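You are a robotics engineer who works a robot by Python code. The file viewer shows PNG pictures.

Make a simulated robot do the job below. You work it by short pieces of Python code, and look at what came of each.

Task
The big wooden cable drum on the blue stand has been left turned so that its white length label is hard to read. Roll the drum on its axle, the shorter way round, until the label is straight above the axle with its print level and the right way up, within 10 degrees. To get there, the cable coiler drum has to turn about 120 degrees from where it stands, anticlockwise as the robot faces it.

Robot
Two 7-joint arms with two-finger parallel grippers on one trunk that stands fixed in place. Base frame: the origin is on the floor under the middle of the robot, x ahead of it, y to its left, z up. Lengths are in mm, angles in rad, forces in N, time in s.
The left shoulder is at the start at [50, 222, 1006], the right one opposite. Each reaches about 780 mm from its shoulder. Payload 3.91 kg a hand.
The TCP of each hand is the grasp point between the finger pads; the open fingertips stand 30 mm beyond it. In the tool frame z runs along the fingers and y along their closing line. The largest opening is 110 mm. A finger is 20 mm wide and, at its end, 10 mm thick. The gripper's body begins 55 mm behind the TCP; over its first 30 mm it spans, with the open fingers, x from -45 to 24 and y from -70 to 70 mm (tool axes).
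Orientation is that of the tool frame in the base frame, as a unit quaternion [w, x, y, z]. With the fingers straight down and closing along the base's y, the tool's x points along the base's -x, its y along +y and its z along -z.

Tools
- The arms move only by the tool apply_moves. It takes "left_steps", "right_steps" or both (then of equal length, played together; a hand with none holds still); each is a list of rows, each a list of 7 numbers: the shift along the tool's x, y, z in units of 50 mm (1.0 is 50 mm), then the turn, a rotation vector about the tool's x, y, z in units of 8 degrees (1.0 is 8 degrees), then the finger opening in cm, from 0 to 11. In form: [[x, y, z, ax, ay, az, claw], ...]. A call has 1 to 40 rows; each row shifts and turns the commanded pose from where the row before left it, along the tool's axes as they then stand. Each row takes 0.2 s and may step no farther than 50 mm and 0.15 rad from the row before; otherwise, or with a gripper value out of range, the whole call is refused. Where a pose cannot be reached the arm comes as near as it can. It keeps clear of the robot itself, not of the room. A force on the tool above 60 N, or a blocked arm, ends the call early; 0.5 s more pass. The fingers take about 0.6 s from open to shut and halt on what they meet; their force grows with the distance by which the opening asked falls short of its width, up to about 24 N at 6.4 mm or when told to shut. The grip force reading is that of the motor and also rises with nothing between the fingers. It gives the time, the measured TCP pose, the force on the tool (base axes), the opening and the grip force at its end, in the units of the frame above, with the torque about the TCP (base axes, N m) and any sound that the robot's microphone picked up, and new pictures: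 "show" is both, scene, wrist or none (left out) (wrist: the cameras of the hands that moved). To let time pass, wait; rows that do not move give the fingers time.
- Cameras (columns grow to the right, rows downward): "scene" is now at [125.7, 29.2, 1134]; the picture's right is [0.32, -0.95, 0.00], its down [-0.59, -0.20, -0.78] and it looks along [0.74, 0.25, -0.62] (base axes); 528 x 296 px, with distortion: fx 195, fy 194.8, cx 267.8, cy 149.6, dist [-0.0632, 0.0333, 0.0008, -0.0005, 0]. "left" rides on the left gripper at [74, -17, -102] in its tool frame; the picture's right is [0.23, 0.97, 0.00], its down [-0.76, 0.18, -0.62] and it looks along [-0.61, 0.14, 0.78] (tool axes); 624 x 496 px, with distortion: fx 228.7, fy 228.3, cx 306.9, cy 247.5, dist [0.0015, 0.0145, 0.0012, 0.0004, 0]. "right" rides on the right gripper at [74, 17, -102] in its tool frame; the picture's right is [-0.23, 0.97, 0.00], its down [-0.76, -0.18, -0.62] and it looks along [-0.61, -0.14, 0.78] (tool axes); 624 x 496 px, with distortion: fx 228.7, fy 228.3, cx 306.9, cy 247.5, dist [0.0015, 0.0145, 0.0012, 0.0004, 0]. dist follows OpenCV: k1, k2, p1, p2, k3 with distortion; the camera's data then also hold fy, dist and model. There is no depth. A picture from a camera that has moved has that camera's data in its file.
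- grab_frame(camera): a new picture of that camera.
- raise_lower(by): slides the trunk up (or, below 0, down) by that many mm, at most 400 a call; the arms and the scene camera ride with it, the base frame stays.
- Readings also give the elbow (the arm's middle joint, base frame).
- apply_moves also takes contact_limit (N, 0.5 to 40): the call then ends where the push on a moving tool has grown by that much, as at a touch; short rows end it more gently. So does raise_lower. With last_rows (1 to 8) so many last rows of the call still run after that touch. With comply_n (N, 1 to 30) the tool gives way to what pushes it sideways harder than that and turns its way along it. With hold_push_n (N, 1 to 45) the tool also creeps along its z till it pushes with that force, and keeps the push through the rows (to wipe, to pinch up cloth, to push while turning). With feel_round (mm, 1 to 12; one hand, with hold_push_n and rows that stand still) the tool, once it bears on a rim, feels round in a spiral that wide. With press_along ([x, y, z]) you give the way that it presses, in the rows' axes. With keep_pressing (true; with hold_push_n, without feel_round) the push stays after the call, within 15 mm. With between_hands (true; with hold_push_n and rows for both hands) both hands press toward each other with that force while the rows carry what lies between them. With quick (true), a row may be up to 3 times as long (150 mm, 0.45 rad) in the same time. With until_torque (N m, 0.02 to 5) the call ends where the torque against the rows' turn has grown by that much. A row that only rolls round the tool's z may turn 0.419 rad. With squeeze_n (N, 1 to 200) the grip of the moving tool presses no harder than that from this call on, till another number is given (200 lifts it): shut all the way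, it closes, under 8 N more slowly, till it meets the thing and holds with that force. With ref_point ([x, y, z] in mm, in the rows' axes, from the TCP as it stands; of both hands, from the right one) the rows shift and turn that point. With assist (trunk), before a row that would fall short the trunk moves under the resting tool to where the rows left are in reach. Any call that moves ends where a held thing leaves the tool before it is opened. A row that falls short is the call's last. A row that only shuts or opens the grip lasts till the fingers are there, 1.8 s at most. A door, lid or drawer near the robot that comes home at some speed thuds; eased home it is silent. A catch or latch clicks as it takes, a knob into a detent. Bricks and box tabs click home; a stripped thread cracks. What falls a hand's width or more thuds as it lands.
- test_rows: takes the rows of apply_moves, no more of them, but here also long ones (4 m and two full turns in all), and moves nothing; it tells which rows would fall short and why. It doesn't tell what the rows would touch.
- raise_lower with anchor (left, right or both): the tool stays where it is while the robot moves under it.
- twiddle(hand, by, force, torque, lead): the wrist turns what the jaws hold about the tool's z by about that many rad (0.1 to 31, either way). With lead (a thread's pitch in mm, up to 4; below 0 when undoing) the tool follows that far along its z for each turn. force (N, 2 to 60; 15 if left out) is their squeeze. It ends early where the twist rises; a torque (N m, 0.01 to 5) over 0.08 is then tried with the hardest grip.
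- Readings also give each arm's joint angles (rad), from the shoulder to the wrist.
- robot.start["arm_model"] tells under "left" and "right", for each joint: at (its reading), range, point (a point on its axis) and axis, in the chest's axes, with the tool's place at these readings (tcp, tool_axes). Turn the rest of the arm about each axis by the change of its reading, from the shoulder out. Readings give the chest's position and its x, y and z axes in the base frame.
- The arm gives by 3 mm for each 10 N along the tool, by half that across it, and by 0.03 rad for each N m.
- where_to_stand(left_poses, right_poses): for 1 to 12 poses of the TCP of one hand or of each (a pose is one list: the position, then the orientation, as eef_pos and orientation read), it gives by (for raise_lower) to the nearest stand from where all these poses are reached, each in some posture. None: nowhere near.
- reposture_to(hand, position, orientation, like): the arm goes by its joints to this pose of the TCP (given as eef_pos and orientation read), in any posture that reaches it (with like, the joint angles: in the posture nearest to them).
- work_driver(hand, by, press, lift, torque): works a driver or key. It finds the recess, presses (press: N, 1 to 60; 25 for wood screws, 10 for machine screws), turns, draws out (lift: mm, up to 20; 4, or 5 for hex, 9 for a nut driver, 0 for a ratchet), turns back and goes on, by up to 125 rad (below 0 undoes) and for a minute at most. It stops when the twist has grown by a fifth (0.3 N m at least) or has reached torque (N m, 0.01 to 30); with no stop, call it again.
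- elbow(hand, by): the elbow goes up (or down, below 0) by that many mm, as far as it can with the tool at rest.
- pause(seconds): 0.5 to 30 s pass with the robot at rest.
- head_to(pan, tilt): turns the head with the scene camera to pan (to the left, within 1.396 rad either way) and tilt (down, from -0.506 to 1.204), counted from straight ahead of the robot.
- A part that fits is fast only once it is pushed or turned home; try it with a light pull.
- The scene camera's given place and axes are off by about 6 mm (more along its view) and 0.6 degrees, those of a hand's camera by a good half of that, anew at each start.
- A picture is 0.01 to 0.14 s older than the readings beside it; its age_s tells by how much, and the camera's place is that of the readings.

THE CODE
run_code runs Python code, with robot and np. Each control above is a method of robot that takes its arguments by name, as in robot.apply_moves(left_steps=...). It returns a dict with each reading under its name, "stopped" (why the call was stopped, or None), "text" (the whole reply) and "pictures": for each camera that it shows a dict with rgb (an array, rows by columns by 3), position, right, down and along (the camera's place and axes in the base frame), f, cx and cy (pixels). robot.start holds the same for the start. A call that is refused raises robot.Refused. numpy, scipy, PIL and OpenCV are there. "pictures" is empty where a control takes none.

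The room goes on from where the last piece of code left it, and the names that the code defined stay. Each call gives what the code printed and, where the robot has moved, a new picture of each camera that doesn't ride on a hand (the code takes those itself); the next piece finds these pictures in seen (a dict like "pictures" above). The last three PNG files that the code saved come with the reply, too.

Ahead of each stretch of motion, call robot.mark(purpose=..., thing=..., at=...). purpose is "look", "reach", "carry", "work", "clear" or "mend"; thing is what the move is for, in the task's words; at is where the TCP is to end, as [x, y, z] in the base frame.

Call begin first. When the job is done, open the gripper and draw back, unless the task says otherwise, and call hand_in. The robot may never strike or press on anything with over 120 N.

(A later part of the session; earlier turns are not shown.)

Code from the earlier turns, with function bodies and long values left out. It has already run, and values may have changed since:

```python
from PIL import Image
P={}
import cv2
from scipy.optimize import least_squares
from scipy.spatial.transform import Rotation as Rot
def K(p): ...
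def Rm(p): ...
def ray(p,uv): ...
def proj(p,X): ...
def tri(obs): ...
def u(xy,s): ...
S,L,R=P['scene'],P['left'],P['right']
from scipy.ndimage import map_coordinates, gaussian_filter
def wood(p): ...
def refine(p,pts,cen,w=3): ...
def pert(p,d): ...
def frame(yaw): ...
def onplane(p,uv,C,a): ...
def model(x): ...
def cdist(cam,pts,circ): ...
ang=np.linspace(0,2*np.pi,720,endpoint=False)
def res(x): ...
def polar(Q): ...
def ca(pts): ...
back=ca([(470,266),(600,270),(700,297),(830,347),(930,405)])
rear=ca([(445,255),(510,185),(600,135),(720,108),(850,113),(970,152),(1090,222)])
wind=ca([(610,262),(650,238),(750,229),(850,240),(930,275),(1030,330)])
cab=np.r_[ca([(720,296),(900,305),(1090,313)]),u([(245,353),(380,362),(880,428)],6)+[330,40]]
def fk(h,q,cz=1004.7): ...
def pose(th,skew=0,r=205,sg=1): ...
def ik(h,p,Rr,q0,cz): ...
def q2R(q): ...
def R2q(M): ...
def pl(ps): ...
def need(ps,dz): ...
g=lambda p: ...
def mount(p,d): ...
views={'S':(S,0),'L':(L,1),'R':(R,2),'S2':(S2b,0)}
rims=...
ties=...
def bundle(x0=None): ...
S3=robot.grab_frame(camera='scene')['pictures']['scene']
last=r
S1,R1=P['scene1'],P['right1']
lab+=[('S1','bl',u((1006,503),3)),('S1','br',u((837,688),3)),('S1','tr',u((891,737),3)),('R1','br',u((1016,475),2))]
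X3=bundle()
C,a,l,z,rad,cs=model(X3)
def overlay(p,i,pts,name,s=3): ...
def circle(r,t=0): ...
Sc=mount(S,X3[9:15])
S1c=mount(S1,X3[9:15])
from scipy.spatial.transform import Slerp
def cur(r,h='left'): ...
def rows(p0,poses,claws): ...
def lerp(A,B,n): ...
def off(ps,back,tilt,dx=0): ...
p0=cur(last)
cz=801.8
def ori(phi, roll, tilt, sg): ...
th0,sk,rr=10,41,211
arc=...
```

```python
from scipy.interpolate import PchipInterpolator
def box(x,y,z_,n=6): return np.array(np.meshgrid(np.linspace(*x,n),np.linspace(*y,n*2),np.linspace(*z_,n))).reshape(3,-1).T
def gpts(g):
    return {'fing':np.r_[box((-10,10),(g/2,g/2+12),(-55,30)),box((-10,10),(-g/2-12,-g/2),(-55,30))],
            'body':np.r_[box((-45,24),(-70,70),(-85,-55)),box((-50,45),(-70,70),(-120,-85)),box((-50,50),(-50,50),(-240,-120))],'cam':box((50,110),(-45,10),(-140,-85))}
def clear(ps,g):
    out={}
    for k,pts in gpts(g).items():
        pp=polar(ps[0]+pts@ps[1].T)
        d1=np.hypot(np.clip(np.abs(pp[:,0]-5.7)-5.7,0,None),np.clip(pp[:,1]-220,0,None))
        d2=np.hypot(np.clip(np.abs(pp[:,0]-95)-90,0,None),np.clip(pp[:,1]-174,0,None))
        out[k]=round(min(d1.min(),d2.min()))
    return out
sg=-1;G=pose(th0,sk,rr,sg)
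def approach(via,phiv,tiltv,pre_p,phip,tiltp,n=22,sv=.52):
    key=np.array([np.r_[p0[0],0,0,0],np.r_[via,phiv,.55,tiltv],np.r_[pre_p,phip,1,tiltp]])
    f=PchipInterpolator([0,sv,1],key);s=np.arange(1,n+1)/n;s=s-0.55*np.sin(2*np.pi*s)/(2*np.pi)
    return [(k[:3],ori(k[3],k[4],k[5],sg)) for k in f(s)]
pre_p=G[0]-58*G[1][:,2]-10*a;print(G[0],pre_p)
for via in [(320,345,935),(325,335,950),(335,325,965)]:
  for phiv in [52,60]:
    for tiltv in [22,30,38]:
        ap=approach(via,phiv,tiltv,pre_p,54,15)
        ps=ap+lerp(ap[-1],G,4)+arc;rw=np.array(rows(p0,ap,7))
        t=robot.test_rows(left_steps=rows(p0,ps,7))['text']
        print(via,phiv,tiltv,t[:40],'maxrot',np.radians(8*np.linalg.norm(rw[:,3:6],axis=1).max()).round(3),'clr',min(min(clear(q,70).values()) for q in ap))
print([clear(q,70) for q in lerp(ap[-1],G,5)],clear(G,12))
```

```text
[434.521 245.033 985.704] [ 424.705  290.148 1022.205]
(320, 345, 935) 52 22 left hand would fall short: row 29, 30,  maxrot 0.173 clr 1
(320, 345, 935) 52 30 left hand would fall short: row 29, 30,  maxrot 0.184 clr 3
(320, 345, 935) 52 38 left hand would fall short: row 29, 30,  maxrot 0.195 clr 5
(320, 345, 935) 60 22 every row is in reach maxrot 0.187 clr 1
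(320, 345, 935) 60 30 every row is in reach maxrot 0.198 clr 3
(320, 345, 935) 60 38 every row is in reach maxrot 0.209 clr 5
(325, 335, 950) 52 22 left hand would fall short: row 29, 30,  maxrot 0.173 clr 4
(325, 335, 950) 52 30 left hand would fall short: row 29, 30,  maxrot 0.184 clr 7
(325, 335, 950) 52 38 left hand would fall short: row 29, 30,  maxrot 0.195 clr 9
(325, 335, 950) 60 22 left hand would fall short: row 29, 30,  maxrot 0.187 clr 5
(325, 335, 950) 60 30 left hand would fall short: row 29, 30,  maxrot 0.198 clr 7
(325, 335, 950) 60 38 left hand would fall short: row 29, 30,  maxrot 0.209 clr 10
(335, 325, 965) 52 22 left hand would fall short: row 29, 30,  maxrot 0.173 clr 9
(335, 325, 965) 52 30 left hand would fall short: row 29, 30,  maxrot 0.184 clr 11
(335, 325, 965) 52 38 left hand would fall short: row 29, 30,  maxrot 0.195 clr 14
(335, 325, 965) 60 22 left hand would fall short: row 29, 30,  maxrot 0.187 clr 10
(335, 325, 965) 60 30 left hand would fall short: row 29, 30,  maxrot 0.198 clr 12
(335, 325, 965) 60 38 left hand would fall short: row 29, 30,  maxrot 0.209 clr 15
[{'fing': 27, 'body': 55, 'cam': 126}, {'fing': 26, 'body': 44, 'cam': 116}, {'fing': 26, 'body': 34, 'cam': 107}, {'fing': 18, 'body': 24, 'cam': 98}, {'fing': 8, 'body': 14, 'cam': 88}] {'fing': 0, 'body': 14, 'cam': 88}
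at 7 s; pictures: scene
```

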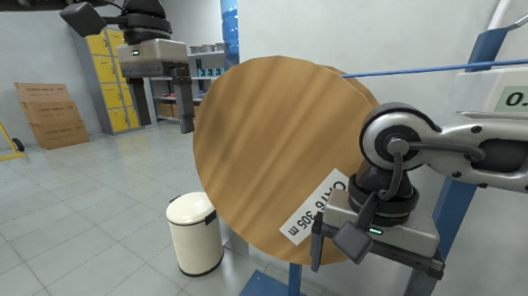

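```python
def approach(via,phiv,tiltv,n=28):
    key=np.array([np.r_[p0[0],0,0,0],np.r_[via,phiv,.55,tiltv],np.r_[365,322,1010,(phiv+54)/2,.86,(tiltv+15)/2+2],np.r_[pre_p,54,1,15]])
    f=PchipInterpolator([0,.52,.82,1],key)
    w=np.ones(n);w[:2]=[.4,.8];w[-3:]=[.85,.65,.35];s=np.cumsum(w)/w.sum()
    return [(k[:3],ori(k[3],k[4],k[5],sg)) for k in f(s)]
def resample(ps,n):
    d=[0]+[np.hypot(np.linalg.norm(B[0]-A[0])/180,Rot.from_matrix(A[1].T@B[1]).magnitude()) for A,B in zip(ps,ps[1:])];d=np.cumsum(d);d/=d[-1]
    w=np.ones(n);w[:2]=[.45,.85];w[-2:]=[.8,.4];s=np.clip(np.cumsum(w)/w.sum(),0,1)
    sl_=Slerp(d,Rot.from_matrix([q[1] for q in ps]));fp=PchipInterpolator(d,[q[0] for q in ps])
    return [(fp(t),sl_(t).as_matrix()) for t in s]
for via in [(310,355,920),(316,352,925),(322,348,930)]:
  for phiv in [58,64,70]:
    for tiltv in [24,30]:
        ap=resample([p0]+approach(via,phiv,tiltv,100),21)
        ps=ap+lerp(ap[-1],G,4)+[pose(th0+d,sk,rr,sg) for d in np.arange(1,16)*8.2];rw=np.array(rows(p0,ap,7))
        t=robot.test_rows(left_steps=rows(p0,ps,7))['text']
        print(via,phiv,tiltv,t[:40],'maxrot',np.radians(8*np.linalg.norm(rw[:,3:6],axis=1).max()).round(3),'clr',min(min(clear(q,60).values()) for q in ap))
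```

```text
(310, 355, 920) 58 24 every row is in reach maxrot 0.145 clr 20
(310, 355, 920) 58 30 every row is in reach maxrot 0.149 clr 20
(310, 355, 920) 64 24 every row is in reach maxrot 0.149 clr 20
(310, 355, 920) 64 30 every row is in reach maxrot 0.153 clr 21
(310, 355, 920) 70 24 every row is in reach maxrot 0.153 clr 20
(310, 355, 920) 70 30 every row is in reach maxrot 0.157 clr 21
(316, 352, 925) 58 24 every row is in reach maxrot 0.143 clr 20
(316, 352, 925) 58 30 every row is in reach maxrot 0.147 clr 20
(316, 352, 925) 64 24 every row is in reach maxrot 0.147 clr 20
(316, 352, 925) 64 30 every row is in reach maxrot 0.151 clr 21
(316, 352, 925) 70 24 every row is in reach maxrot 0.152 clr 20
(316, 352, 925) 70 30 every row is in reach maxrot 0.156 clr 21
(322, 348, 930) 58 24 every row is in reach maxrot 0.141 clr 20
(322, 348, 930) 58 30 every row is in reach maxrot 0.146 clr 20
(322, 348, 930) 64 24 every row is in reach maxrot 0.145 clr 20
(322, 348, 930) 64 30 every row is in reach maxrot 0.149 clr 21
(322, 348, 930) 70 24 every row is in reach maxrot 0.15 clr 20
(322, 348, 930) 70 30 every row is in reach maxrot 0.154 clr 21
at 7 s; pictures: scene
```

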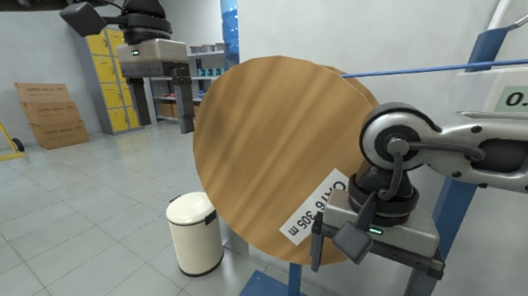

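```python
ap=resample([p0]+approach((316,352,925),64,24,100),21)
cl=[max(6,11-0.5*(i+1)) for i in range(21)]
robot.mark(purpose="reach",thing="cable drum's front flange rim",at=[float(v) for v in ap[-1][0]])
r=robot.apply_moves(left_steps=rows(p0,ap,cl));print(r['text']);last=r;cmd=ap[-1]
def err(r,ps): c=cur(r);return (c[0]-ps[0]).round(1),Rot.from_matrix(c[1]@ps[1].T).as_rotvec().round(3)
print(err(r,cmd))
L2=robot.grab_frame(camera='left')['pictures']['left'];S4=robot.grab_frame(camera='scene')['pictures']['scene']
overlay(L2,1,np.r_[circle(rad),circle(rad,11.5),circle(173,11.5),circle(rad,180),circle(173,180)],'a.png',2)
overlay(S4,0,np.r_[circle(rad),list(cs.values())],'b.png')
```

```text
time_s: 11.5
left_eef_pos: [425.1, 291.6, 1023.4]
left_orientation: [0.238, 0.665, -0.582, 0.402]
left_contact_force: [-0.1, -0.7, 0.6]
left_torque: [-0.02, 0.01, -0.01]
left_finger_gap: 59.8
left_finger_force: 0.0
left_joint angles: [-0.398, 2.213, 0.894, 1.154, 2.866, -1.571, 2.077]
left_elbow: [137.3, 450.2, 970.6]
right_eef_pos: [339.1, 21.4, 720.3]
right_orientation: [0.0, 0.0, 1.0, 0.0]
right_contact_force: [0.3, -0.8, -0.1]
right_torque: [-0.03, -0.01, -0.02]
right_finger_gap: 109.8
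right_finger_force: 0.1
right_joint angles: [1.897, 0.213, -1.536, 1.801, -1.236, 1.597, -1.545]
right_elbow: [327.7, -266.4, 896.9]
left joints allow a turn about the tool's z of: [5.411, -0.873]
trunk travel left (down, up): [-43.0, 440.0]
chest position: [0.5, 0.6, 799.5]
chest axes: [[1.0, -0.0001, 0.0001], [0.0001, 1.0, 0.0], [-0.0001, 0.0, 1.0]]
head pan, tilt: [0.499, 0.349]
(array([0.4, 1.5, 1.2]), array([-0.006, -0.001, -0.002]))
at 11 s; pictures: scene, a.png, b.png
```

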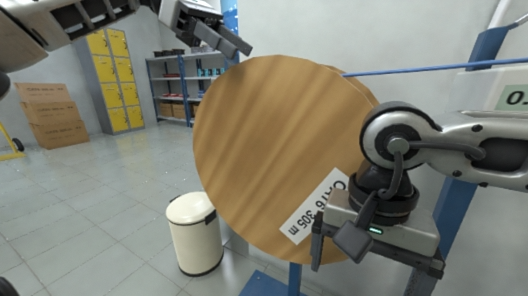

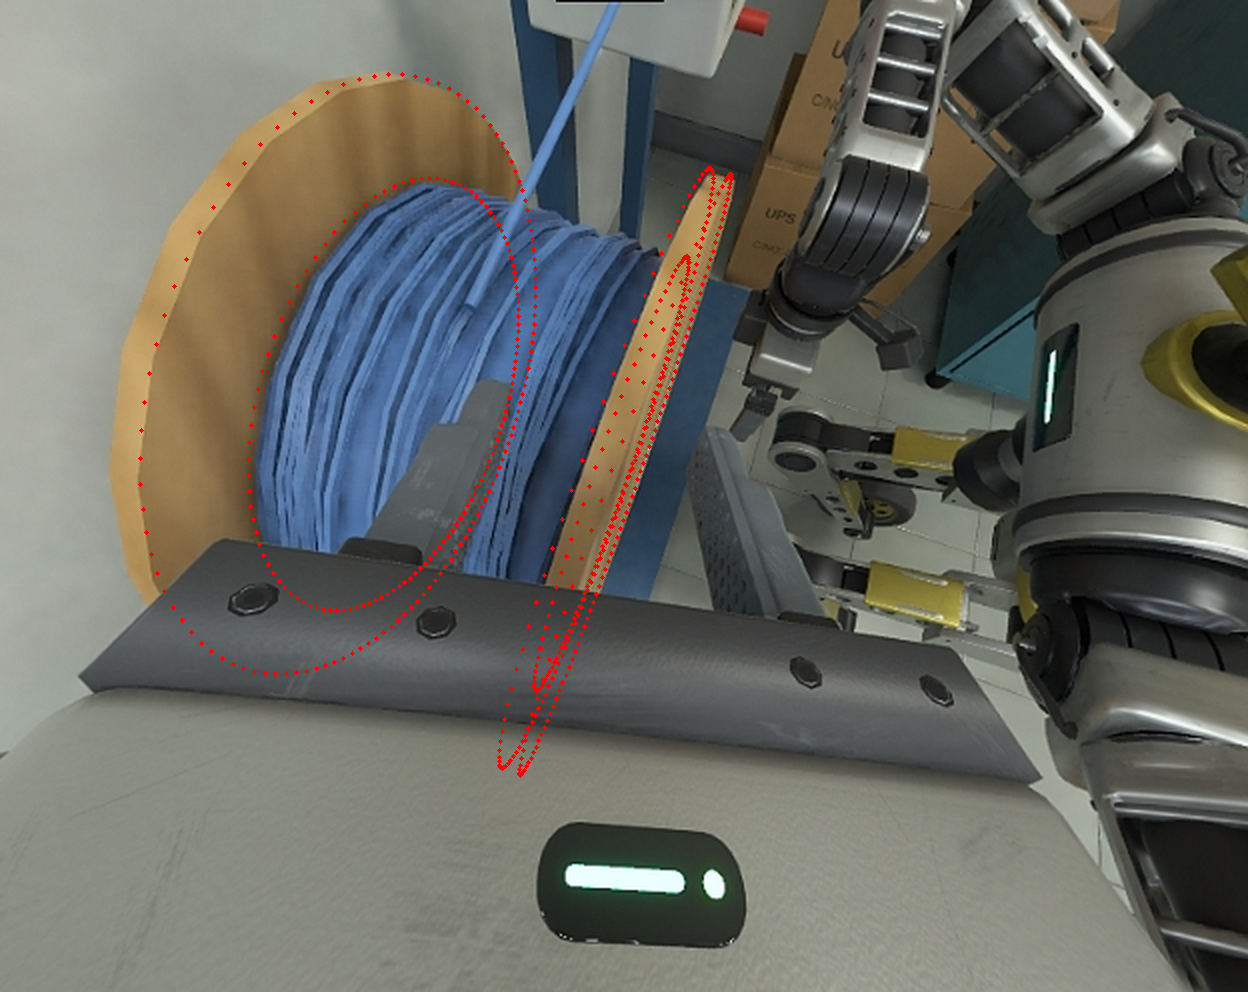

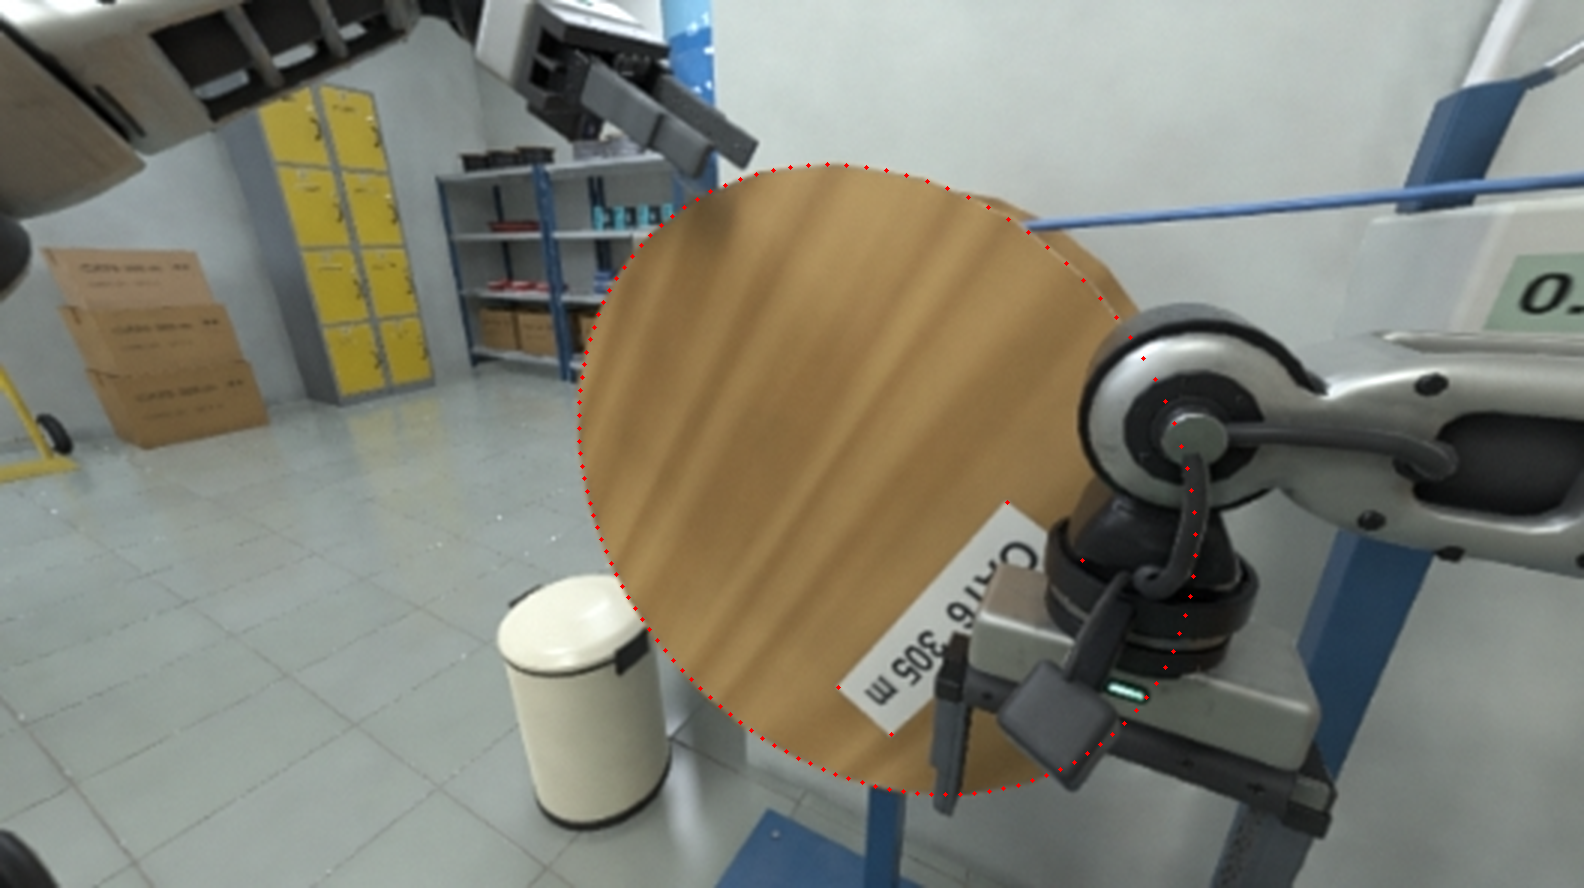

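```python
ps=lerp(cmd,G,4)+[pose(th0+d,sk,rr,sg) for d in np.arange(1,31)*4]
print(robot.test_rows(left_steps=rows(cmd,ps,6))['text'])
ps=lerp(cmd,G,4)+[pose(th0+d,sk,rr,sg) for d in np.arange(1,16)*8.2]
print(robot.test_rows(left_steps=rows(cmd,ps,6))['text'])
cz=799.5;qa=np.array(last['left_joint angles'])
print(fk('left',qa,cz)[0])
qb,e=ik('left',*cmd,np.array([2.0,.9,-1.2,1.1,2.5,-1.6,2.3]),cz);print(qb,e)
for t in np.linspace(0,1,11):
    p,M,pts=fk('left',qa+(qb-qa)*t,cz);print(round(t,1),p.round(),clear((p,M),60),pts[3].round())
```

```text
left hand would fall short: row 11, 12, 13, 14, 15, 16, 17, 18, 19, 20, 21, 22, 23, 24, 25, 26, 27, 28, 29, 30, 31, 32, 33, 34 (row 11: joint 1, 5 at its end (1 is at the shoulder); short by 13.0 mm and 0.07 rad; another posture of the arm reaches the last pose; with assist the robot looks for a place from which the rows are in reach)
left hand would fall short: row 8, 9, 10, 11, 12, 13, 14, 15, 16, 17, 18, 19 (row 8: joint 1, 5 at its end (1 is at the shoulder); short by 30.0 mm and 0.157 rad; another posture of the arm reaches the last pose; with assist the robot looks for a place from which the rows are in reach)
[ 424.701  290.16  1022.594]
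[ 2.143  0.982 -1.193  1.156  2.339 -1.757  2.39 ] 0.005349094419279391
0.0 [ 425.  290. 1023.] {'fing': 26, 'body': 66, 'cam': 136} [135. 450. 970.]
0.1 [ 393.  368. 1033.] {'fing': 63, 'body': 129, 'cam': 187} [ 88. 473. 954.]
0.2 [ 362.  433. 1025.] {'fing': 103, 'body': 178, 'cam': 228} [ 54. 492. 924.]
0.3 [ 342.  479. 1001.] {'fing': 128, 'body': 206, 'cam': 251} [ 38. 506. 886.]
0.4 [338. 502. 971.] {'fing': 131, 'body': 209, 'cam': 254} [ 40. 515. 848.]
0.5 [352. 502. 946.] {'fing': 112, 'body': 189, 'cam': 236} [ 59. 519. 818.]
0.6 [376. 480. 934.] {'fing': 79, 'body': 154, 'cam': 203} [ 90. 517. 801.]
0.7 [402. 442. 939.] {'fing': 43, 'body': 112, 'cam': 166} [127. 509. 802.]
0.8 [422. 392. 959.] {'fing': 23, 'body': 76, 'cam': 137} [162. 497. 821.]
0.9 [429. 339. 988.] {'fing': 21, 'body': 59, 'cam': 126} [188. 480. 856.]
1.0 [ 425.  290. 1022.] {'fing': 26, 'body': 66, 'cam': 136} [198. 459. 904.]
at 11 s; pictures: scene
```

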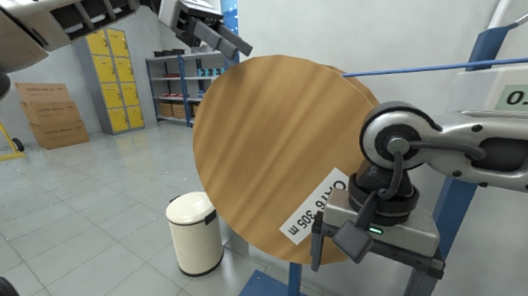

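```python
cands=[]
for th0 in [15,25]:
 G=pose(th0,sk,rr,sg)
 for x in [395,415]:
  for thv in [30,38,46]:
   for phi in [60,72,84]:
    for tilt in [15,28]:
        T=(np.array([x,208+272*np.sin(np.radians(thv)),778+272*np.cos(np.radians(thv))]),ori(phi,1,tilt,sg))
        qb,e=ik('left',*T,np.array([1.5,1.2,-.6,1.1,2.5,-1.6,2.3]),cz)
        path=[fk('left',qa+(qb-qa)*t,cz)[:2] for t in np.linspace(0,1,13)];pp=np.array([q[0] for q in path])
        ln=np.linalg.norm(np.diff(pp,axis=0),axis=1).sum()+np.linalg.norm(G[0]-T[0])
        c1=min(min(clear(q,60).values()) for q in path[1:]);c2=min(min(clear(q,60).values()) for q in lerp(T,G,8)[:6])
        cands.append((round(ln),th0,x,thv,phi,tilt,round(e,1),c1,c2,round(min(pp[0,2],pp[-1,2])-pp[:,2].min()),round(pp[:,1].max()),qb.round(2)))
cands.sort(key=lambda c:c[0])
for c in [c for c in cands if c[8]>=12 and c[6]<1][:30]:print(c)
```

```text
(403, 25, 415, 38, 84, 28, np.float64(0.0), 32, 18, 17, 465, array([ 1.24,  1.26, -0.29,  1.41,  2.4 , -1.42,  2.48]))
(405, 25, 415, 30, 84, 28, np.float64(0.0), 34, 19, 31, 460, array([ 1.37,  1.23, -0.39,  1.46,  2.36, -1.36,  2.57]))
(422, 25, 415, 46, 84, 28, np.float64(0.0), 30, 18, 8, 472, array([ 1.07,  1.23, -0.09,  1.35,  2.36, -1.51,  2.42]))
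(427, 15, 415, 30, 84, 28, np.float64(0.0), 34, 18, 31, 460, array([ 1.37,  1.23, -0.39,  1.46,  2.36, -1.36,  2.57]))
(434, 15, 415, 38, 84, 28, np.float64(0.0), 32, 17, 17, 465, array([ 1.24,  1.26, -0.29,  1.41,  2.4 , -1.42,  2.48]))
(457, 15, 415, 46, 84, 28, np.float64(0.0), 30, 16, 8, 472, array([ 1.07,  1.23, -0.09,  1.35,  2.36, -1.51,  2.42]))
(461, 25, 415, 38, 72, 28, np.float64(0.0), 30, 19, 29, 485, array([ 1.62,  1.28, -0.68,  1.34,  2.35, -1.54,  2.4 ]))
(463, 25, 415, 30, 72, 28, np.float64(0.0), 31, 19, 42, 479, array([ 1.74,  1.24, -0.77,  1.39,  2.33, -1.48,  2.49]))
(468, 25, 415, 46, 72, 28, np.float64(0.0), 29, 18, 15, 489, array([ 1.46,  1.31, -0.56,  1.3 ,  2.36, -1.58,  2.31]))
(474, 25, 415, 30, 84, 15, np.float64(0.0), 34, 17, 42, 483, array([ 1.48,  1.09, -0.42,  1.26,  2.43, -1.6 ,  2.5 ]))
(483, 25, 415, 38, 84, 15, np.float64(0.0), 32, 16, 31, 493, array([ 1.41,  1.12, -0.38,  1.19,  2.44, -1.67,  2.43]))
(485, 15, 415, 30, 72, 28, np.float64(0.0), 31, 19, 42, 479, array([ 1.74,  1.24, -0.77,  1.39,  2.33, -1.48,  2.49]))
(492, 15, 415, 38, 72, 28, np.float64(0.0), 30, 17, 29, 485, array([ 1.62,  1.28, -0.68,  1.34,  2.35, -1.54,  2.4 ]))
(496, 15, 415, 30, 84, 15, np.float64(0.0), 34, 17, 42, 483, array([ 1.48,  1.09, -0.42,  1.26,  2.43, -1.6 ,  2.5 ]))
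(503, 15, 415, 46, 72, 28, np.float64(0.0), 29, 17, 15, 489, array([ 1.46,  1.31, -0.56,  1.3 ,  2.36, -1.58,  2.31]))
(504, 25, 415, 46, 84, 15, np.float64(0.0), 31, 16, 19, 502, array([ 1.34,  1.14, -0.34,  1.12,  2.46, -1.74,  2.34]))
(511, 25, 415, 30, 60, 28, np.float64(0.0), 29, 19, 59, 495, array([ 2.01,  1.19, -1.02,  1.32,  2.26, -1.61,  2.42]))
(511, 25, 415, 38, 60, 28, np.float64(0.0), 29, 19, 44, 500, array([ 1.96,  1.25, -1.02,  1.29,  2.28, -1.64,  2.32]))
(514, 15, 415, 38, 84, 15, np.float64(0.0), 32, 16, 31, 493, array([ 1.41,  1.12, -0.38,  1.19,  2.44, -1.67,  2.43]))
(521, 25, 415, 46, 60, 28, np.float64(0.0), 29, 19, 30, 506, array([ 1.87,  1.31, -0.99,  1.26,  2.29, -1.66,  2.23]))
(523, 25, 415, 30, 72, 15, np.float64(0.0), 32, 17, 56, 500, array([ 1.81,  1.11, -0.81,  1.16,  2.43, -1.71,  2.41]))
(530, 25, 415, 38, 72, 15, np.float64(0.0), 31, 16, 44, 508, array([ 1.76,  1.15, -0.81,  1.1 ,  2.44, -1.77,  2.32]))
(533, 15, 415, 30, 60, 28, np.float64(0.0), 29, 19, 59, 495, array([ 2.01,  1.19, -1.02,  1.32,  2.26, -1.61,  2.42]))
(539, 15, 415, 46, 84, 15, np.float64(0.0), 31, 15, 19, 502, array([ 1.34,  1.14, -0.34,  1.12,  2.46, -1.74,  2.34]))
(542, 15, 415, 38, 60, 28, np.float64(0.0), 29, 18, 44, 500, array([ 1.96,  1.25, -1.02,  1.29,  2.28, -1.64,  2.32]))
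(545, 15, 415, 30, 72, 15, np.float64(0.0), 32, 16, 56, 500, array([ 1.81,  1.11, -0.81,  1.16,  2.43, -1.71,  2.41]))
(547, 25, 415, 46, 72, 15, np.float64(0.0), 30, 16, 32, 516, array([ 1.7 ,  1.19, -0.8 ,  1.05,  2.46, -1.82,  2.23]))
(556, 15, 415, 46, 60, 28, np.float64(0.0), 29, 17, 30, 506, array([ 1.87,  1.31, -0.99,  1.26,  2.29, -1.66,  2.23]))
(561, 15, 415, 38, 72, 15, np.float64(0.0), 31, 16, 44, 508, array([ 1.76,  1.15, -0.81,  1.1 ,  2.44, -1.77,  2.32]))
(569, 25, 415, 30, 60, 15, np.float64(0.0), 29, 17, 75, 513, array([ 2.08,  1.07, -1.12,  1.09,  2.39, -1.82,  2.32]))
at 11 s; pictures: none, as the robot has not moved
```

```python
T=(np.array([413,208+274*np.sin(np.radians(38)),778+274*np.cos(np.radians(38))]),ori(84,1,25,sg))
qb,e=ik('left',*T,np.array([1.3,1.2,-.35,1.35,2.4,-1.45,2.45]),cz);print(qb,e)
robot.mark(purpose="mend",thing="arm posture for turning the cable drum",at=[float(v) for v in T[0]])
r=robot.reposture_to(hand='left',position=pl(T)[:3],orientation=pl(T)[3:],like=[float(v) for v in qb]);print(r['text']);last=r;cmd=T
print(err(r,cmd))
for th0 in [10,15,20,25,30]:
    G=pose(th0,sk,rr,sg)
    ps=lerp(cmd,G,8)+[pose(th0+d,sk,rr,sg) for d in np.arange(1,32)*4]
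    print(th0,robot.test_rows(left_steps=rows(cmd,ps,6))['text'])
```

```text
[ 1.271  1.208 -0.265  1.354  2.378 -1.501  2.487] 0.0031594140305790277
Traceback (most recent call last):
  File "code22", line 5, in <module>
    r=robot.reposture_to(hand='left',position=pl(T)[:3],orientation=pl(T)[3:],like=[float(v) for v in qb]);print(r['text']);last=r;cmd=T
Refused: it found no way there; nothing moved
at 11 s; pictures: scene
```

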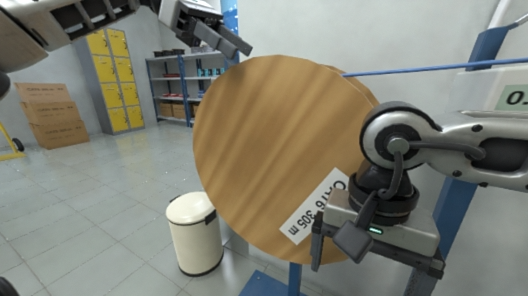

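```python
done=False
for x,rv,thv,phi,tilt in [(395,285,40,84,22),(375,290,42,84,18),(350,295,44,80,12)]:
    T=(np.array([x,208+rv*np.sin(np.radians(thv)),778+rv*np.cos(np.radians(thv))]),ori(phi,1,tilt,sg))
    qb,e=ik('left',*T,np.array([1.3,1.2,-.35,1.35,2.4,-1.45,2.45]),cz)
    path=[fk('left',qa+(qb-qa)*t,cz)[:2] for t in np.linspace(0,1,13)]
    c1=min(min(clear(q,60).values()) for q in path[1:]);print(T[0],qb,e,c1,clear(T,60))
    if e>1 or c1<25: continue
    robot.mark(purpose="mend",thing="arm posture for turning the cable drum",at=[float(v) for v in T[0]])
    try:
        r=robot.reposture_to(hand='left',position=pl(T)[:3],orientation=pl(T)[3:],like=[float(v) for v in qb]);print(r['text']);last=r;cmd=T;done=True;print(err(r,cmd));break
    except robot.Refused as ex: print('refused',ex)
```

```text
[395.    391.194 996.323] [ 1.293  1.226 -0.262  1.3    2.434 -1.59   2.472] 0.00377123304872171 44 {'fing': 46, 'body': 92, 'cam': 169}
refused it found no way there; nothing moved
[375.    402.048 993.512] [ 1.281  1.244 -0.239  1.263  2.5   -1.679  2.46 ] 0.004643997348481662 44 {'fing': 51, 'body': 103, 'cam': 178}
refused it found no way there; nothing moved
[350.    412.924 990.205] [ 1.443  1.286 -0.426  1.186  2.593 -1.829  2.413] 0.006677428864530162 46 {'fing': 61, 'body': 115, 'cam': 187}
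refused it found no way there; nothing moved
at 11 s; pictures: scene
```

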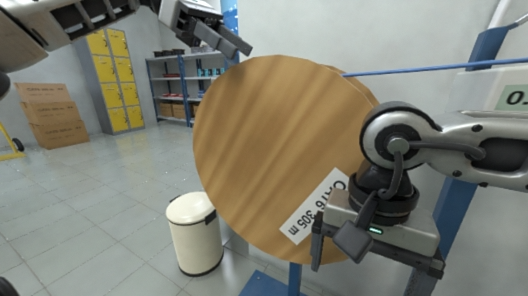

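```python
def track(q,poses):
    for p,M in poses:
        q0=q.copy()
        def r_(qq):
            pp,RR,_=fk('left',qq,cz);return np.r_[pp-p,200*Rot.from_matrix(RR@M.T).as_rotvec(),1*(qq-q0)]
        q=least_squares(r_,q0).x
    return q
V=(np.array([375,365,1028.]),ori(54,1,22,sg))
ps=resample([cmd]+lerp(cmd,V,10),5)
qv=track(qa,ps);print(qv,[clear(q,60)['fing'] for q in ps]);t=robot.test_rows(left_steps=rows(cmd,ps,6))['text'];print(t)
assert qv[4]<2.8 and min(clear(q,60)['fing'] for q in ps)>20 and 'every' in t
robot.mark(purpose="mend",thing="arm posture for turning the cable drum",at=[float(v) for v in V[0]])
r=robot.apply_moves(left_steps=rows(cmd,ps,6));last=r;cmd=V;print(r['left_joint angles'],err(r,cmd),r['stopped'])
qa=np.array(r['left_joint angles']);cz=r['chest position'][2]
for x,rv,thv,phi,tilt in [(405,285,40,84,24),(375,290,42,84,18),(350,295,44,80,12)]:
    T=(np.array([x,208+rv*np.sin(np.radians(thv)),778+rv*np.cos(np.radians(thv))]),ori(phi,1,tilt,sg))
    qb,e=ik('left',*T,np.array([1.3,1.2,-.35,1.35,2.4,-1.45,2.45]),cz)
    path=[fk('left',qa+(qb-qa)*t,cz)[:2] for t in np.linspace(0,1,13)]
    c1=min(min(clear(q,60).values()) for q in path[1:]);print(T[0],qb,e,c1,clear(T,60))
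    if e>1 or c1<25: continue
    robot.mark(purpose="mend",thing="arm posture for turning the cable drum",at=[float(v) for v in T[0]])
    try:
        r=robot.reposture_to(hand='left',position=pl(T)[:3],orientation=pl(T)[3:],like=[float(v) for v in qb]);print(r['text']);last=r;cmd=T;done=True;print(err(r,cmd));break
    except robot.Refused as ex: print('refused',ex)
```

```text
[-0.197  2.025  0.855  1.195  2.713 -1.663  2.119] [24, 28, 40, 51, 58]
every row is in reach
[-0.291, 1.995, 1.016, 1.197, 2.641, -1.684, 2.168] (array([0.6, 0.7, 0.5]), array([-0.002, -0.   ,  0.002])) None
[405.    391.194 996.323] [ 1.306  1.219 -0.28   1.298  2.402 -1.561  2.469] 0.0035046017489306874 47 {'fing': 47, 'body': 89, 'cam': 166}
refused it found no way there; nothing moved
[375.    402.048 993.512] [ 1.284  1.244 -0.241  1.263  2.5   -1.679  2.46 ] 0.004646759443381707 51 {'fing': 51, 'body': 103, 'cam': 178}
refused it found no way there; nothing moved
[350.    412.924 990.205] [ 1.446  1.286 -0.428  1.185  2.593 -1.829  2.413] 0.006683269769038782 61 {'fing': 61, 'body': 115, 'cam': 187}
refused it found no way there; nothing moved
at 13 s; pictures: scene
```

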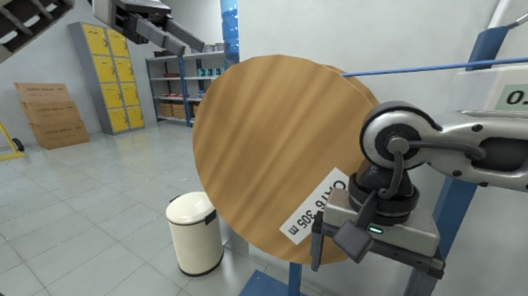

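```python
def trackall(q,poses):
    out=[]
    for ps_ in poses: q=track(q,[ps_]);out.append(q)
    return np.array(out)
def P_(x,rv,thv,phi,tilt): return (np.array([x,208+rv*np.sin(np.radians(thv)),778+rv*np.cos(np.radians(thv))]),ori(phi,1,tilt,sg))
print(last['left_elbow'],polar(cmd[0]))
th0=25;G=pose(th0,sk,rr,sg);arc=[pose(th0+d,sk,rr,sg) for d in np.arange(1,16)*8.2]
for x,tilt in [(365,22),(375,28),(375,35)]:
  for thv,phi in [(45,80),(50,90),(55,100),(65,110)]:
    V=P_(x,280,thv,phi,tilt);ps=lerp(cmd,V,10);qs=trackall(qa,ps)
    t=robot.test_rows(left_steps=rows(cmd,ps+lerp(V,G,10)+arc,6))['text']
    print(x,tilt,thv,phi,qs[-1].round(2),fk('left',qs[-1],cz)[2][[3,5]].round().tolist(),t[:42],t[t.find('('):][:50])
```

```text
[101.0, 488.1, 929.2] [[-54.311 294.948  32.015]]
365 22 45 80 [-0.34  1.64  1.    1.36  2.81 -1.51  2.19] [[73.0, 517.0, 832.0], [294.0, 579.0, 1007.0]] left hand would fall short: row 22, 23, 24 (row 22: joint 1, 5 at its end (1 is at the should
365 22 50 90 [-0.37  1.54  0.97  1.38  2.91 -1.46  2.15] [[64.0, 519.0, 803.0], [294.0, 599.0, 958.0]] left hand would fall short: row 10, 22, 23 (row 10: joint 5 at its end (1 is at the shoulder)
365 22 55 100 [-0.4   1.45  0.92  1.41  3.03 -1.41  2.11] [[54.0, 519.0, 777.0], [294.0, 611.0, 908.0]] left hand would fall short: row 8, 9, 10,  (row 8: joint 1, 5 at its end (1 is at the shoulde
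365 22 65 110 [-0.42  1.36  0.81  1.39  3.16 -1.42  2.  ] [[43.0, 515.0, 749.0], [294.0, 627.0, 836.0]] left hand would fall short: row 34, 35 (ro (row 34: the arm would meet the robot's body; shor
375 28 45 80 [-0.3   1.61  1.    1.42  2.72 -1.41  2.23] [[69.0, 518.0, 823.0], [286.0, 571.0, 1005.0]] left hand would fall short: row 22, 23, 24 (row 22: joint 1, 5 at its end (1 is at the should
375 28 50 90 [-0.34  1.51  0.97  1.44  2.82 -1.35  2.21] [[60.0, 519.0, 793.0], [286.0, 590.0, 958.0]] left hand would fall short: row 22, 23, 24 (row 22: joint 1, 5 at its end (1 is at the should
375 28 55 100 [-0.36  1.41  0.93  1.47  2.92 -1.3   2.17] [[50.0, 518.0, 766.0], [286.0, 603.0, 910.0]] left hand would fall short: row 34, 35 (ro (row 34: the arm would meet the robot's body; shor
375 28 65 110 [-0.38  1.31  0.83  1.45  3.05 -1.3   2.07] [[39.0, 512.0, 735.0], [286.0, 619.0, 839.0]] left hand would fall short: row 34, 35 (ro (row 34: the arm would meet the robot's body; shor
375 35 45 80 [-0.24  1.54  1.02  1.53  2.58 -1.32  2.34] [[62.0, 519.0, 803.0], [266.0, 559.0, 1003.0]] left hand would fall short: row 22, 23, 24 (row 22: joint 1, 5 at its end (1 is at the should
375 35 50 90 [-0.27  1.43  1.    1.55  2.65 -1.25  2.33] [[54.0, 518.0, 772.0], [266.0, 578.0, 958.0]] left hand would fall short: row 22, 23, 24 (row 22: joint 1, 5 at its end (1 is at the should
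375 35 55 100 [-0.3   1.33  0.98  1.57  2.75 -1.19  2.31] [[44.0, 514.0, 743.0], [266.0, 591.0, 912.0]] left hand would fall short: row 34, 35 (ro (row 34: the arm would meet the robot's body; shor
375 35 65 110 [-0.33  1.21  0.9   1.56  2.85 -1.18  2.22] [[32.0, 505.0, 709.0], [266.0, 608.0, 843.0]] left hand would fall short: row 34, 35 (ro (row 34: the arm would meet the robot's body; shor
at 13 s; pictures: scene
```

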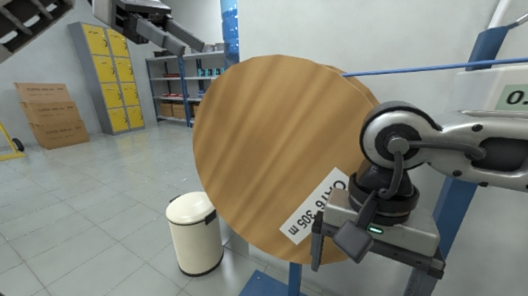

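```python
def kp(x,rv,thv,phi,tilt): return np.array([x,rv,thv,phi,tilt],float)
def spline(keys,n=60):
    f=PchipInterpolator(np.linspace(0,1,len(keys)),keys);return [P_(*k) for k in f(np.arange(1,n+1)/n)]
th0=8;G=pose(th0,sk,rr,sg);arc=[pose(th0+d,sk,rr,sg) for d in np.arange(1,16)*8.2]
for thv,phi,tilt in [(42,95,36),(46,100,36),(50,104,36),(55,104,34)]:
    kV=kp(376,284,thv,phi,tilt);V=P_(*kV);ps=resample([cmd]+lerp(cmd,V,10),8)
    bk=resample([V]+spline([kV,kp(416,278,thv-3,phi-10,19),kp(428,252,22,64,11),kp(434.5,211,th0,th0+sk,0)])[:-1]+[G],13)
    qs=trackall(qa,ps+bk)
    rw=rows(cmd,ps+bk+arc,6)
    t=robot.test_rows(left_steps=rw)['text']
    print(thv,phi,tilt,qs[7].round(2),qs[12].round(2),qs[-1].round(2),t[:150],'\n',[min(clear(q,60).values()) for q in ps+bk],np.radians(8*np.linalg.norm(np.array(rw)[:21,3:6],axis=1).max()).round(3))
```

```text
42 95 36 [-0.26  1.45  1.02  1.63  2.68 -1.12  2.44] [-0.51  1.93  0.94  1.16  3.06 -1.51  2.02] [-0.56  2.37  0.93  1.09  2.95 -1.7   2.03] left hand would fall short: row 25, 26, 27, 28, 29, 30, 31, 32, 33, 34, 35, 36 (row 25: joint 1, 5 at its end (1 is at the shoulder); short by 21.0 mm 
 [57, 56, 55, 54, 53, 53, 53, 53, 51, 47, 43, 40, 35, 31, 27, 25, 24, 23, 23, 14, 8] 0.116
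46 100 36 [-0.28  1.39  1.01  1.63  2.72 -1.1   2.42] [-0.5   1.91  0.88  1.16  3.12 -1.51  1.98] [-0.54  2.38  0.88  1.09  2.98 -1.7   2.01] every row is in reach 
 [57, 55, 54, 53, 52, 52, 53, 53, 51, 47, 43, 39, 34, 31, 28, 26, 24, 23, 23, 15, 8] 0.129
50 104 36 [-0.3   1.34  0.99  1.63  2.76 -1.09  2.39] [-0.49  1.89  0.82  1.16  3.18 -1.52  1.94] [-0.52  2.39  0.83  1.09  3.01 -1.7   1.98] every row is in reach 
 [57, 54, 53, 52, 51, 52, 52, 53, 50, 46, 42, 38, 34, 31, 28, 26, 24, 23, 23, 16, 8] 0.139
55 104 34 [-0.32  1.33  0.96  1.56  2.82 -1.17  2.29] [-0.49  1.89  0.79  1.13  3.18 -1.55  1.91] [-0.51  2.4   0.81  1.09  3.03 -1.7   1.97] every row is in reach 
 [56, 53, 50, 49, 49, 50, 51, 52, 49, 45, 40, 36, 33, 30, 28, 26, 24, 24, 23, 17, 8] 0.138
at 13 s; pictures: scene
```

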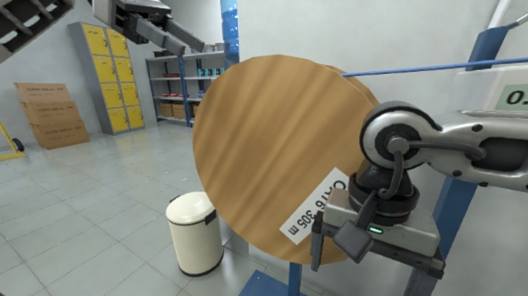

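```python
def swivel(q,ps_,dz,n=12):
    z0=fk('left',q,cz)[2][3][2];p,M=ps_
    for k in range(1,n+1):
        q0=q.copy()
        def r_(qq):
            pp,RR,pts=fk('left',qq,cz);return np.r_[pp-p,200*Rot.from_matrix(RR@M.T).as_rotvec(),0.3*(qq-q0),0.1*(pts[3][2]-z0-dz*k/n)]
        q=least_squares(r_,q0).x
    return q
for thv,phi,tilt in [(38,85,36),(42,90,36),(42,95,36),(46,100,36)]:
    kV=kp(376,284,thv,phi,tilt);V=P_(*kV);ps=resample([cmd]+lerp(cmd,V,10),8)
    bk=resample([V]+spline([kV,kp(416,268,30,phi-18,19),kp(434.5,211,th0,th0+sk,0)])[:-1]+[G],12)
    q1=trackall(qa,ps)[-1];e1=fk('left',q1,cz)[2][3];q2=swivel(q1,V,-70);qs=trackall(q2,bk)
    print(thv,phi,tilt,q1.round(2),e1.round(),q2.round(2),fk('left',q2,cz)[2][3].round(),'\n  ',qs[4].round(2),qs[-1].round(2),qs[:,1].max().round(2),[min(clear(q,60).values()) for q in bk])
```

```text
38 85 36 [-0.23  1.56  1.03  1.59  2.6  -1.19  2.45] [ 63. 519. 809.] [ 1.11  0.93  0.36  1.59  1.9  -1.71  2.86] [212. 465. 740.] 
   [ 1.56  0.8  -0.06  1.22  1.87 -2.01  2.62] [ 1.71  0.54 -0.31  1.09  1.85 -2.22  2.61] 0.93 [51, 47, 42, 36, 31, 26, 22, 22, 22, 22, 13, 8]
42 90 36 [-0.25  1.49  1.02  1.6   2.64 -1.18  2.43] [ 58. 519. 790.] [ 0.99  0.93  0.46  1.6   1.93 -1.67  2.85] [204. 465. 721.] 
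   [ 1.49  0.81 -0.    1.26  1.91 -1.94  2.65] [ 1.72  0.54 -0.32  1.09  1.86 -2.21  2.61] 0.93 [51, 47, 42, 36, 31, 27, 23, 22, 21, 22, 13, 8]
42 95 36 [-0.26  1.45  1.02  1.63  2.68 -1.12  2.44] [ 55. 519. 779.] [ 0.89  0.95  0.49  1.63  2.   -1.55  2.87] [189. 469. 709.] 
   [ 1.43  0.84 -0.01  1.28  1.99 -1.85  2.67] [ 1.73  0.57 -0.37  1.09  1.89 -2.19  2.6 ] 0.96 [51, 47, 41, 36, 31, 26, 23, 22, 22, 22, 13, 8]
46 100 36 [-0.28  1.39  1.01  1.63  2.72 -1.1   2.42] [ 50. 517. 761.] [ 0.75  0.95  0.58  1.63  2.07 -1.48  2.84] [173. 470. 691.] 
   [ 1.35  0.88  0.02  1.33  2.06 -1.75  2.68] [ 1.74  0.59 -0.41  1.09  1.92 -2.17  2.59] 0.97 [51, 47, 42, 37, 32, 28, 23, 22, 22, 22, 13, 8]
at 13 s; pictures: none, as the robot has not moved
```

```python
kV=kp(376,284,42,93,36);V=P_(*kV);ps=resample([cmd]+lerp(cmd,V,10),7)
robot.mark(purpose="mend",thing="arm posture for turning the cable drum",at=[float(v) for v in V[0]])
r=robot.apply_moves(left_steps=rows(cmd,ps,6));last=r;cmd=V;print(r['left_joint angles'],r['left_elbow'],err(r,cmd),r['stopped'])
qa=np.array(r['left_joint angles']);cz=r['chest position'][2]
q2=swivel(qa,V,-50);print(q2)
if q2[0]>0.3 and q2[1]<1.4:
    r=robot.elbow(hand='left',by=-50);last=r;print(r['text']);print(err(r,cmd))
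    qa=np.array(r['left_joint angles'])
for th0 in [0,5,10,15]:
    G=pose(th0,sk,rr,sg);arc=[pose(th0+d,sk,rr,sg) for d in np.arange(1,26)*5]
    bk=resample([V]+spline([kV,kp(416,268,30,75,19),kp(434.5,211,th0,th0+sk,0)])[:-1]+[G],12)
    print(th0,robot.test_rows(left_steps=rows(cmd,bk+arc,6))['text'],[min(clear(q,60).values()) for q in bk])
```

```text
[-0.223, 1.463, 0.988, 1.62, 2.66, -1.138, 2.435] [55.2, 521.3, 777.4] (array([ 0.3, -0.8, -0.8]), array([-0.001, -0.003, -0.002])) None
[ 0.68   1.195  0.425  1.615  2.258 -1.353  2.712]
time_s: 16.6
left_eef_pos: [376.4, 397.2, 988.3]
left_orientation: [0.337, 0.62, -0.306, 0.639]
left_contact_force: [1.0, 0.6, 0.6]
left_torque: [0.02, -0.01, -0.02]
left_finger_gap: 59.8
left_finger_force: 0.2
left_joint angles: [0.637, 1.22, 0.431, 1.62, 2.295, -1.325, 2.686]
left_elbow: [121.3, 505.4, 733.4]
right_eef_pos: [339.0, 22.6, 720.6]
right_orientation: [0.0, 0.0, 1.0, 0.0]
right_contact_force: [0.7, 1.1, 0.0]
right_torque: [0.02, -0.02, 0.0]
right_finger_gap: 109.8
right_finger_force: 0.0
right_joint angles: [1.897, 0.213, -1.534, 1.799, -1.236, 1.599, -1.545]
right_elbow: [327.7, -266.4, 896.9]
trunk travel left (down, up): [-43.0, 440.0]
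chest position: [0.5, 0.6, 799.1]
chest axes: [[1.0, 0.0, 0.0001], [0.0, 1.0, 0.0], [-0.0001, 0.0, 1.0]]
head pan, tilt: [0.499, 0.349]
(array([ 0.4, -0.8, -0.8]), array([ 0.001, -0.004, -0.002]))
0 every row is in reach [50, 46, 39, 34, 29, 24, 22, 22, 22, 21, 13, 8]
5 every row is in reach [51, 47, 41, 35, 30, 26, 22, 22, 22, 22, 13, 8]
10 left hand would fall short: row 37 (row 37: the arm would meet the robot's body; short by 8.0 mm and 0.035 rad; another posture of the arm reaches the last pose; with assist the robot looks for a place from which the rows are in reach) [51, 47, 42, 37, 32, 27, 23, 22, 21, 22, 13, 8]
15 left hand would fall short: row 36, 37 (row 36: the arm would meet the robot's body; short by 7.0 mm and 0.035 rad; another posture of the arm reaches the last pose; with assist the robot looks for a place from which the rows are in reach) [51, 48, 44, 38, 34, 29, 24, 22, 21, 22, 14, 8]
at 17 s; pictures: scene
```

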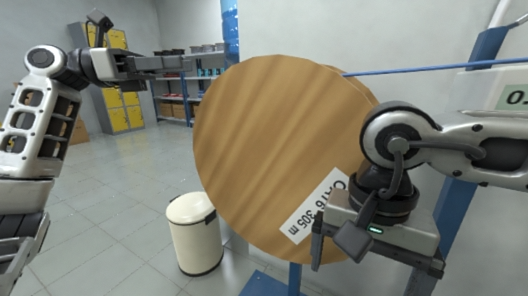

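```python
L3=robot.grab_frame(camera='left')['pictures']['left']
for nm,p,ths in [('L2',L2,[-10,0,10,20,30]),('L3',L3,[0,10,20])]:
  for cam in [mount(p,X3[15:21]),p]:
    W=gaussian_filter(wood(p),.5);o=[]
    for th in ths:
        ts=np.linspace(-15,30,181);Q=C+np.outer(ts,a)+219.5*(np.cos(np.radians(th))*z+np.sin(np.radians(th))*l)
        uv=proj(cam,Q);v=map_coordinates(W,[uv[:,1],uv[:,0]],order=1);m=ts[v>0.25]
        o.append((th,float(m.min()),float(m.max())) if len(m) else None)
    print(nm,o)
overlay(L3,1,np.r_[circle(rad),circle(rad,12),circle(rad,180),list(cs.values())],'a.png',2)
```

```text
L2 [(-10, -15.0, 10.25), (0, -9.25, 9.5), (10, -9.25, 9.75), (20, -10.0, 10.0), (30, -8.25, 10.0)]
L2 [(-10, -15.0, 13.0), (0, -7.0, 12.0), (10, -7.25, 11.75), (20, -8.25, 12.0), (30, -5.0, 12.0)]
L3 [(0, -15.0, 3.75), (10, -15.0, 7.5), (20, -15.0, 7.0)]
L3 [(0, -15.0, 10.0), (10, -15.0, 12.0), (20, -15.0, 10.75)]
at 17 s; pictures: a.png
```

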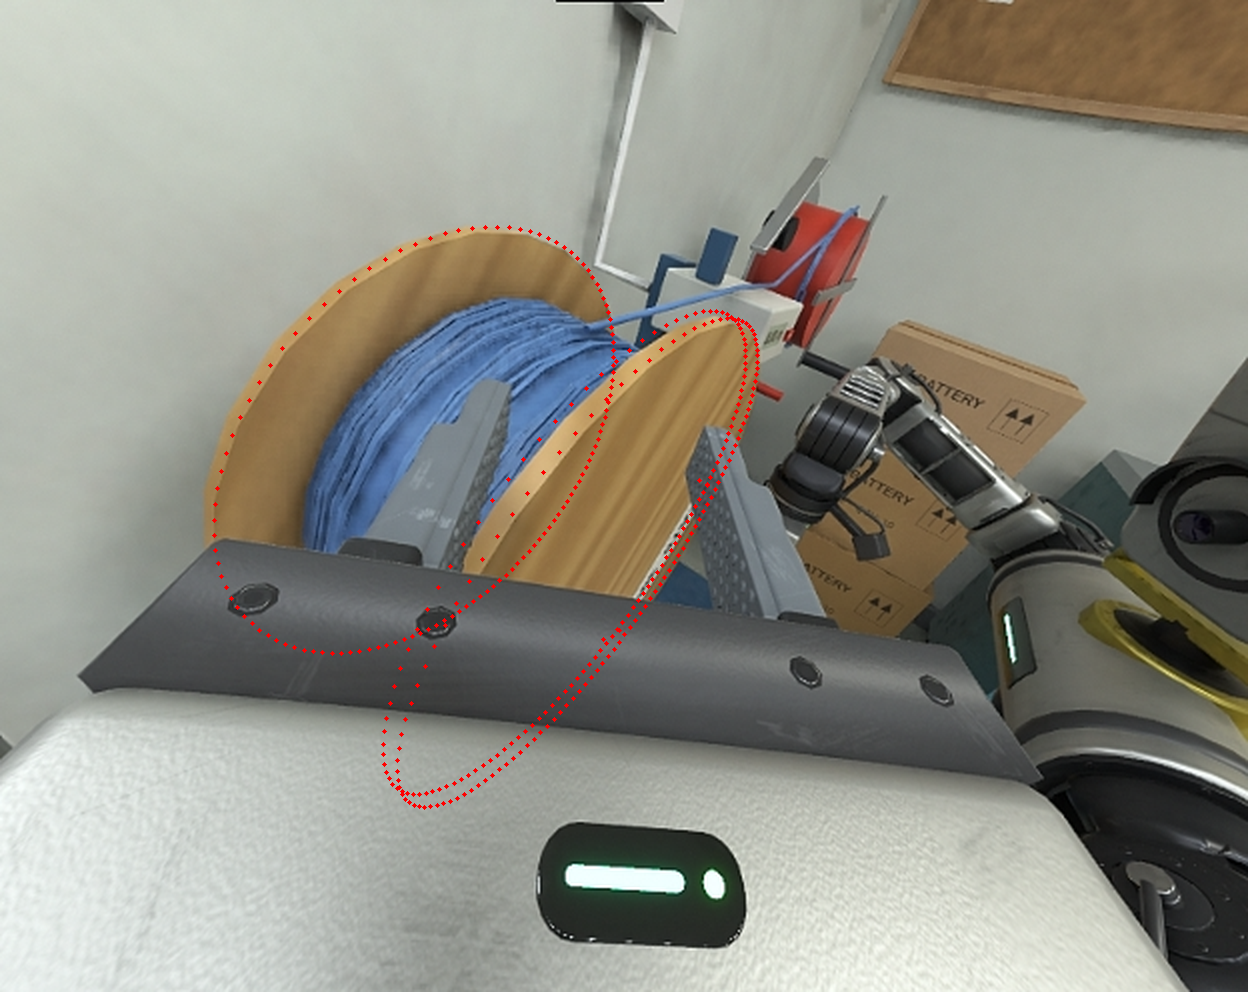

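```python
Image.fromarray(L2['rgb']).crop((220,70,420,310)).resize((1000,1200),Image.BICUBIC).save('a.png')
Image.fromarray(L3['rgb']).crop((220,130,420,310)).resize((1000,900),Image.BICUBIC).save('b.png')
```

```text
at 17 s; pictures: a.png, b.png
```

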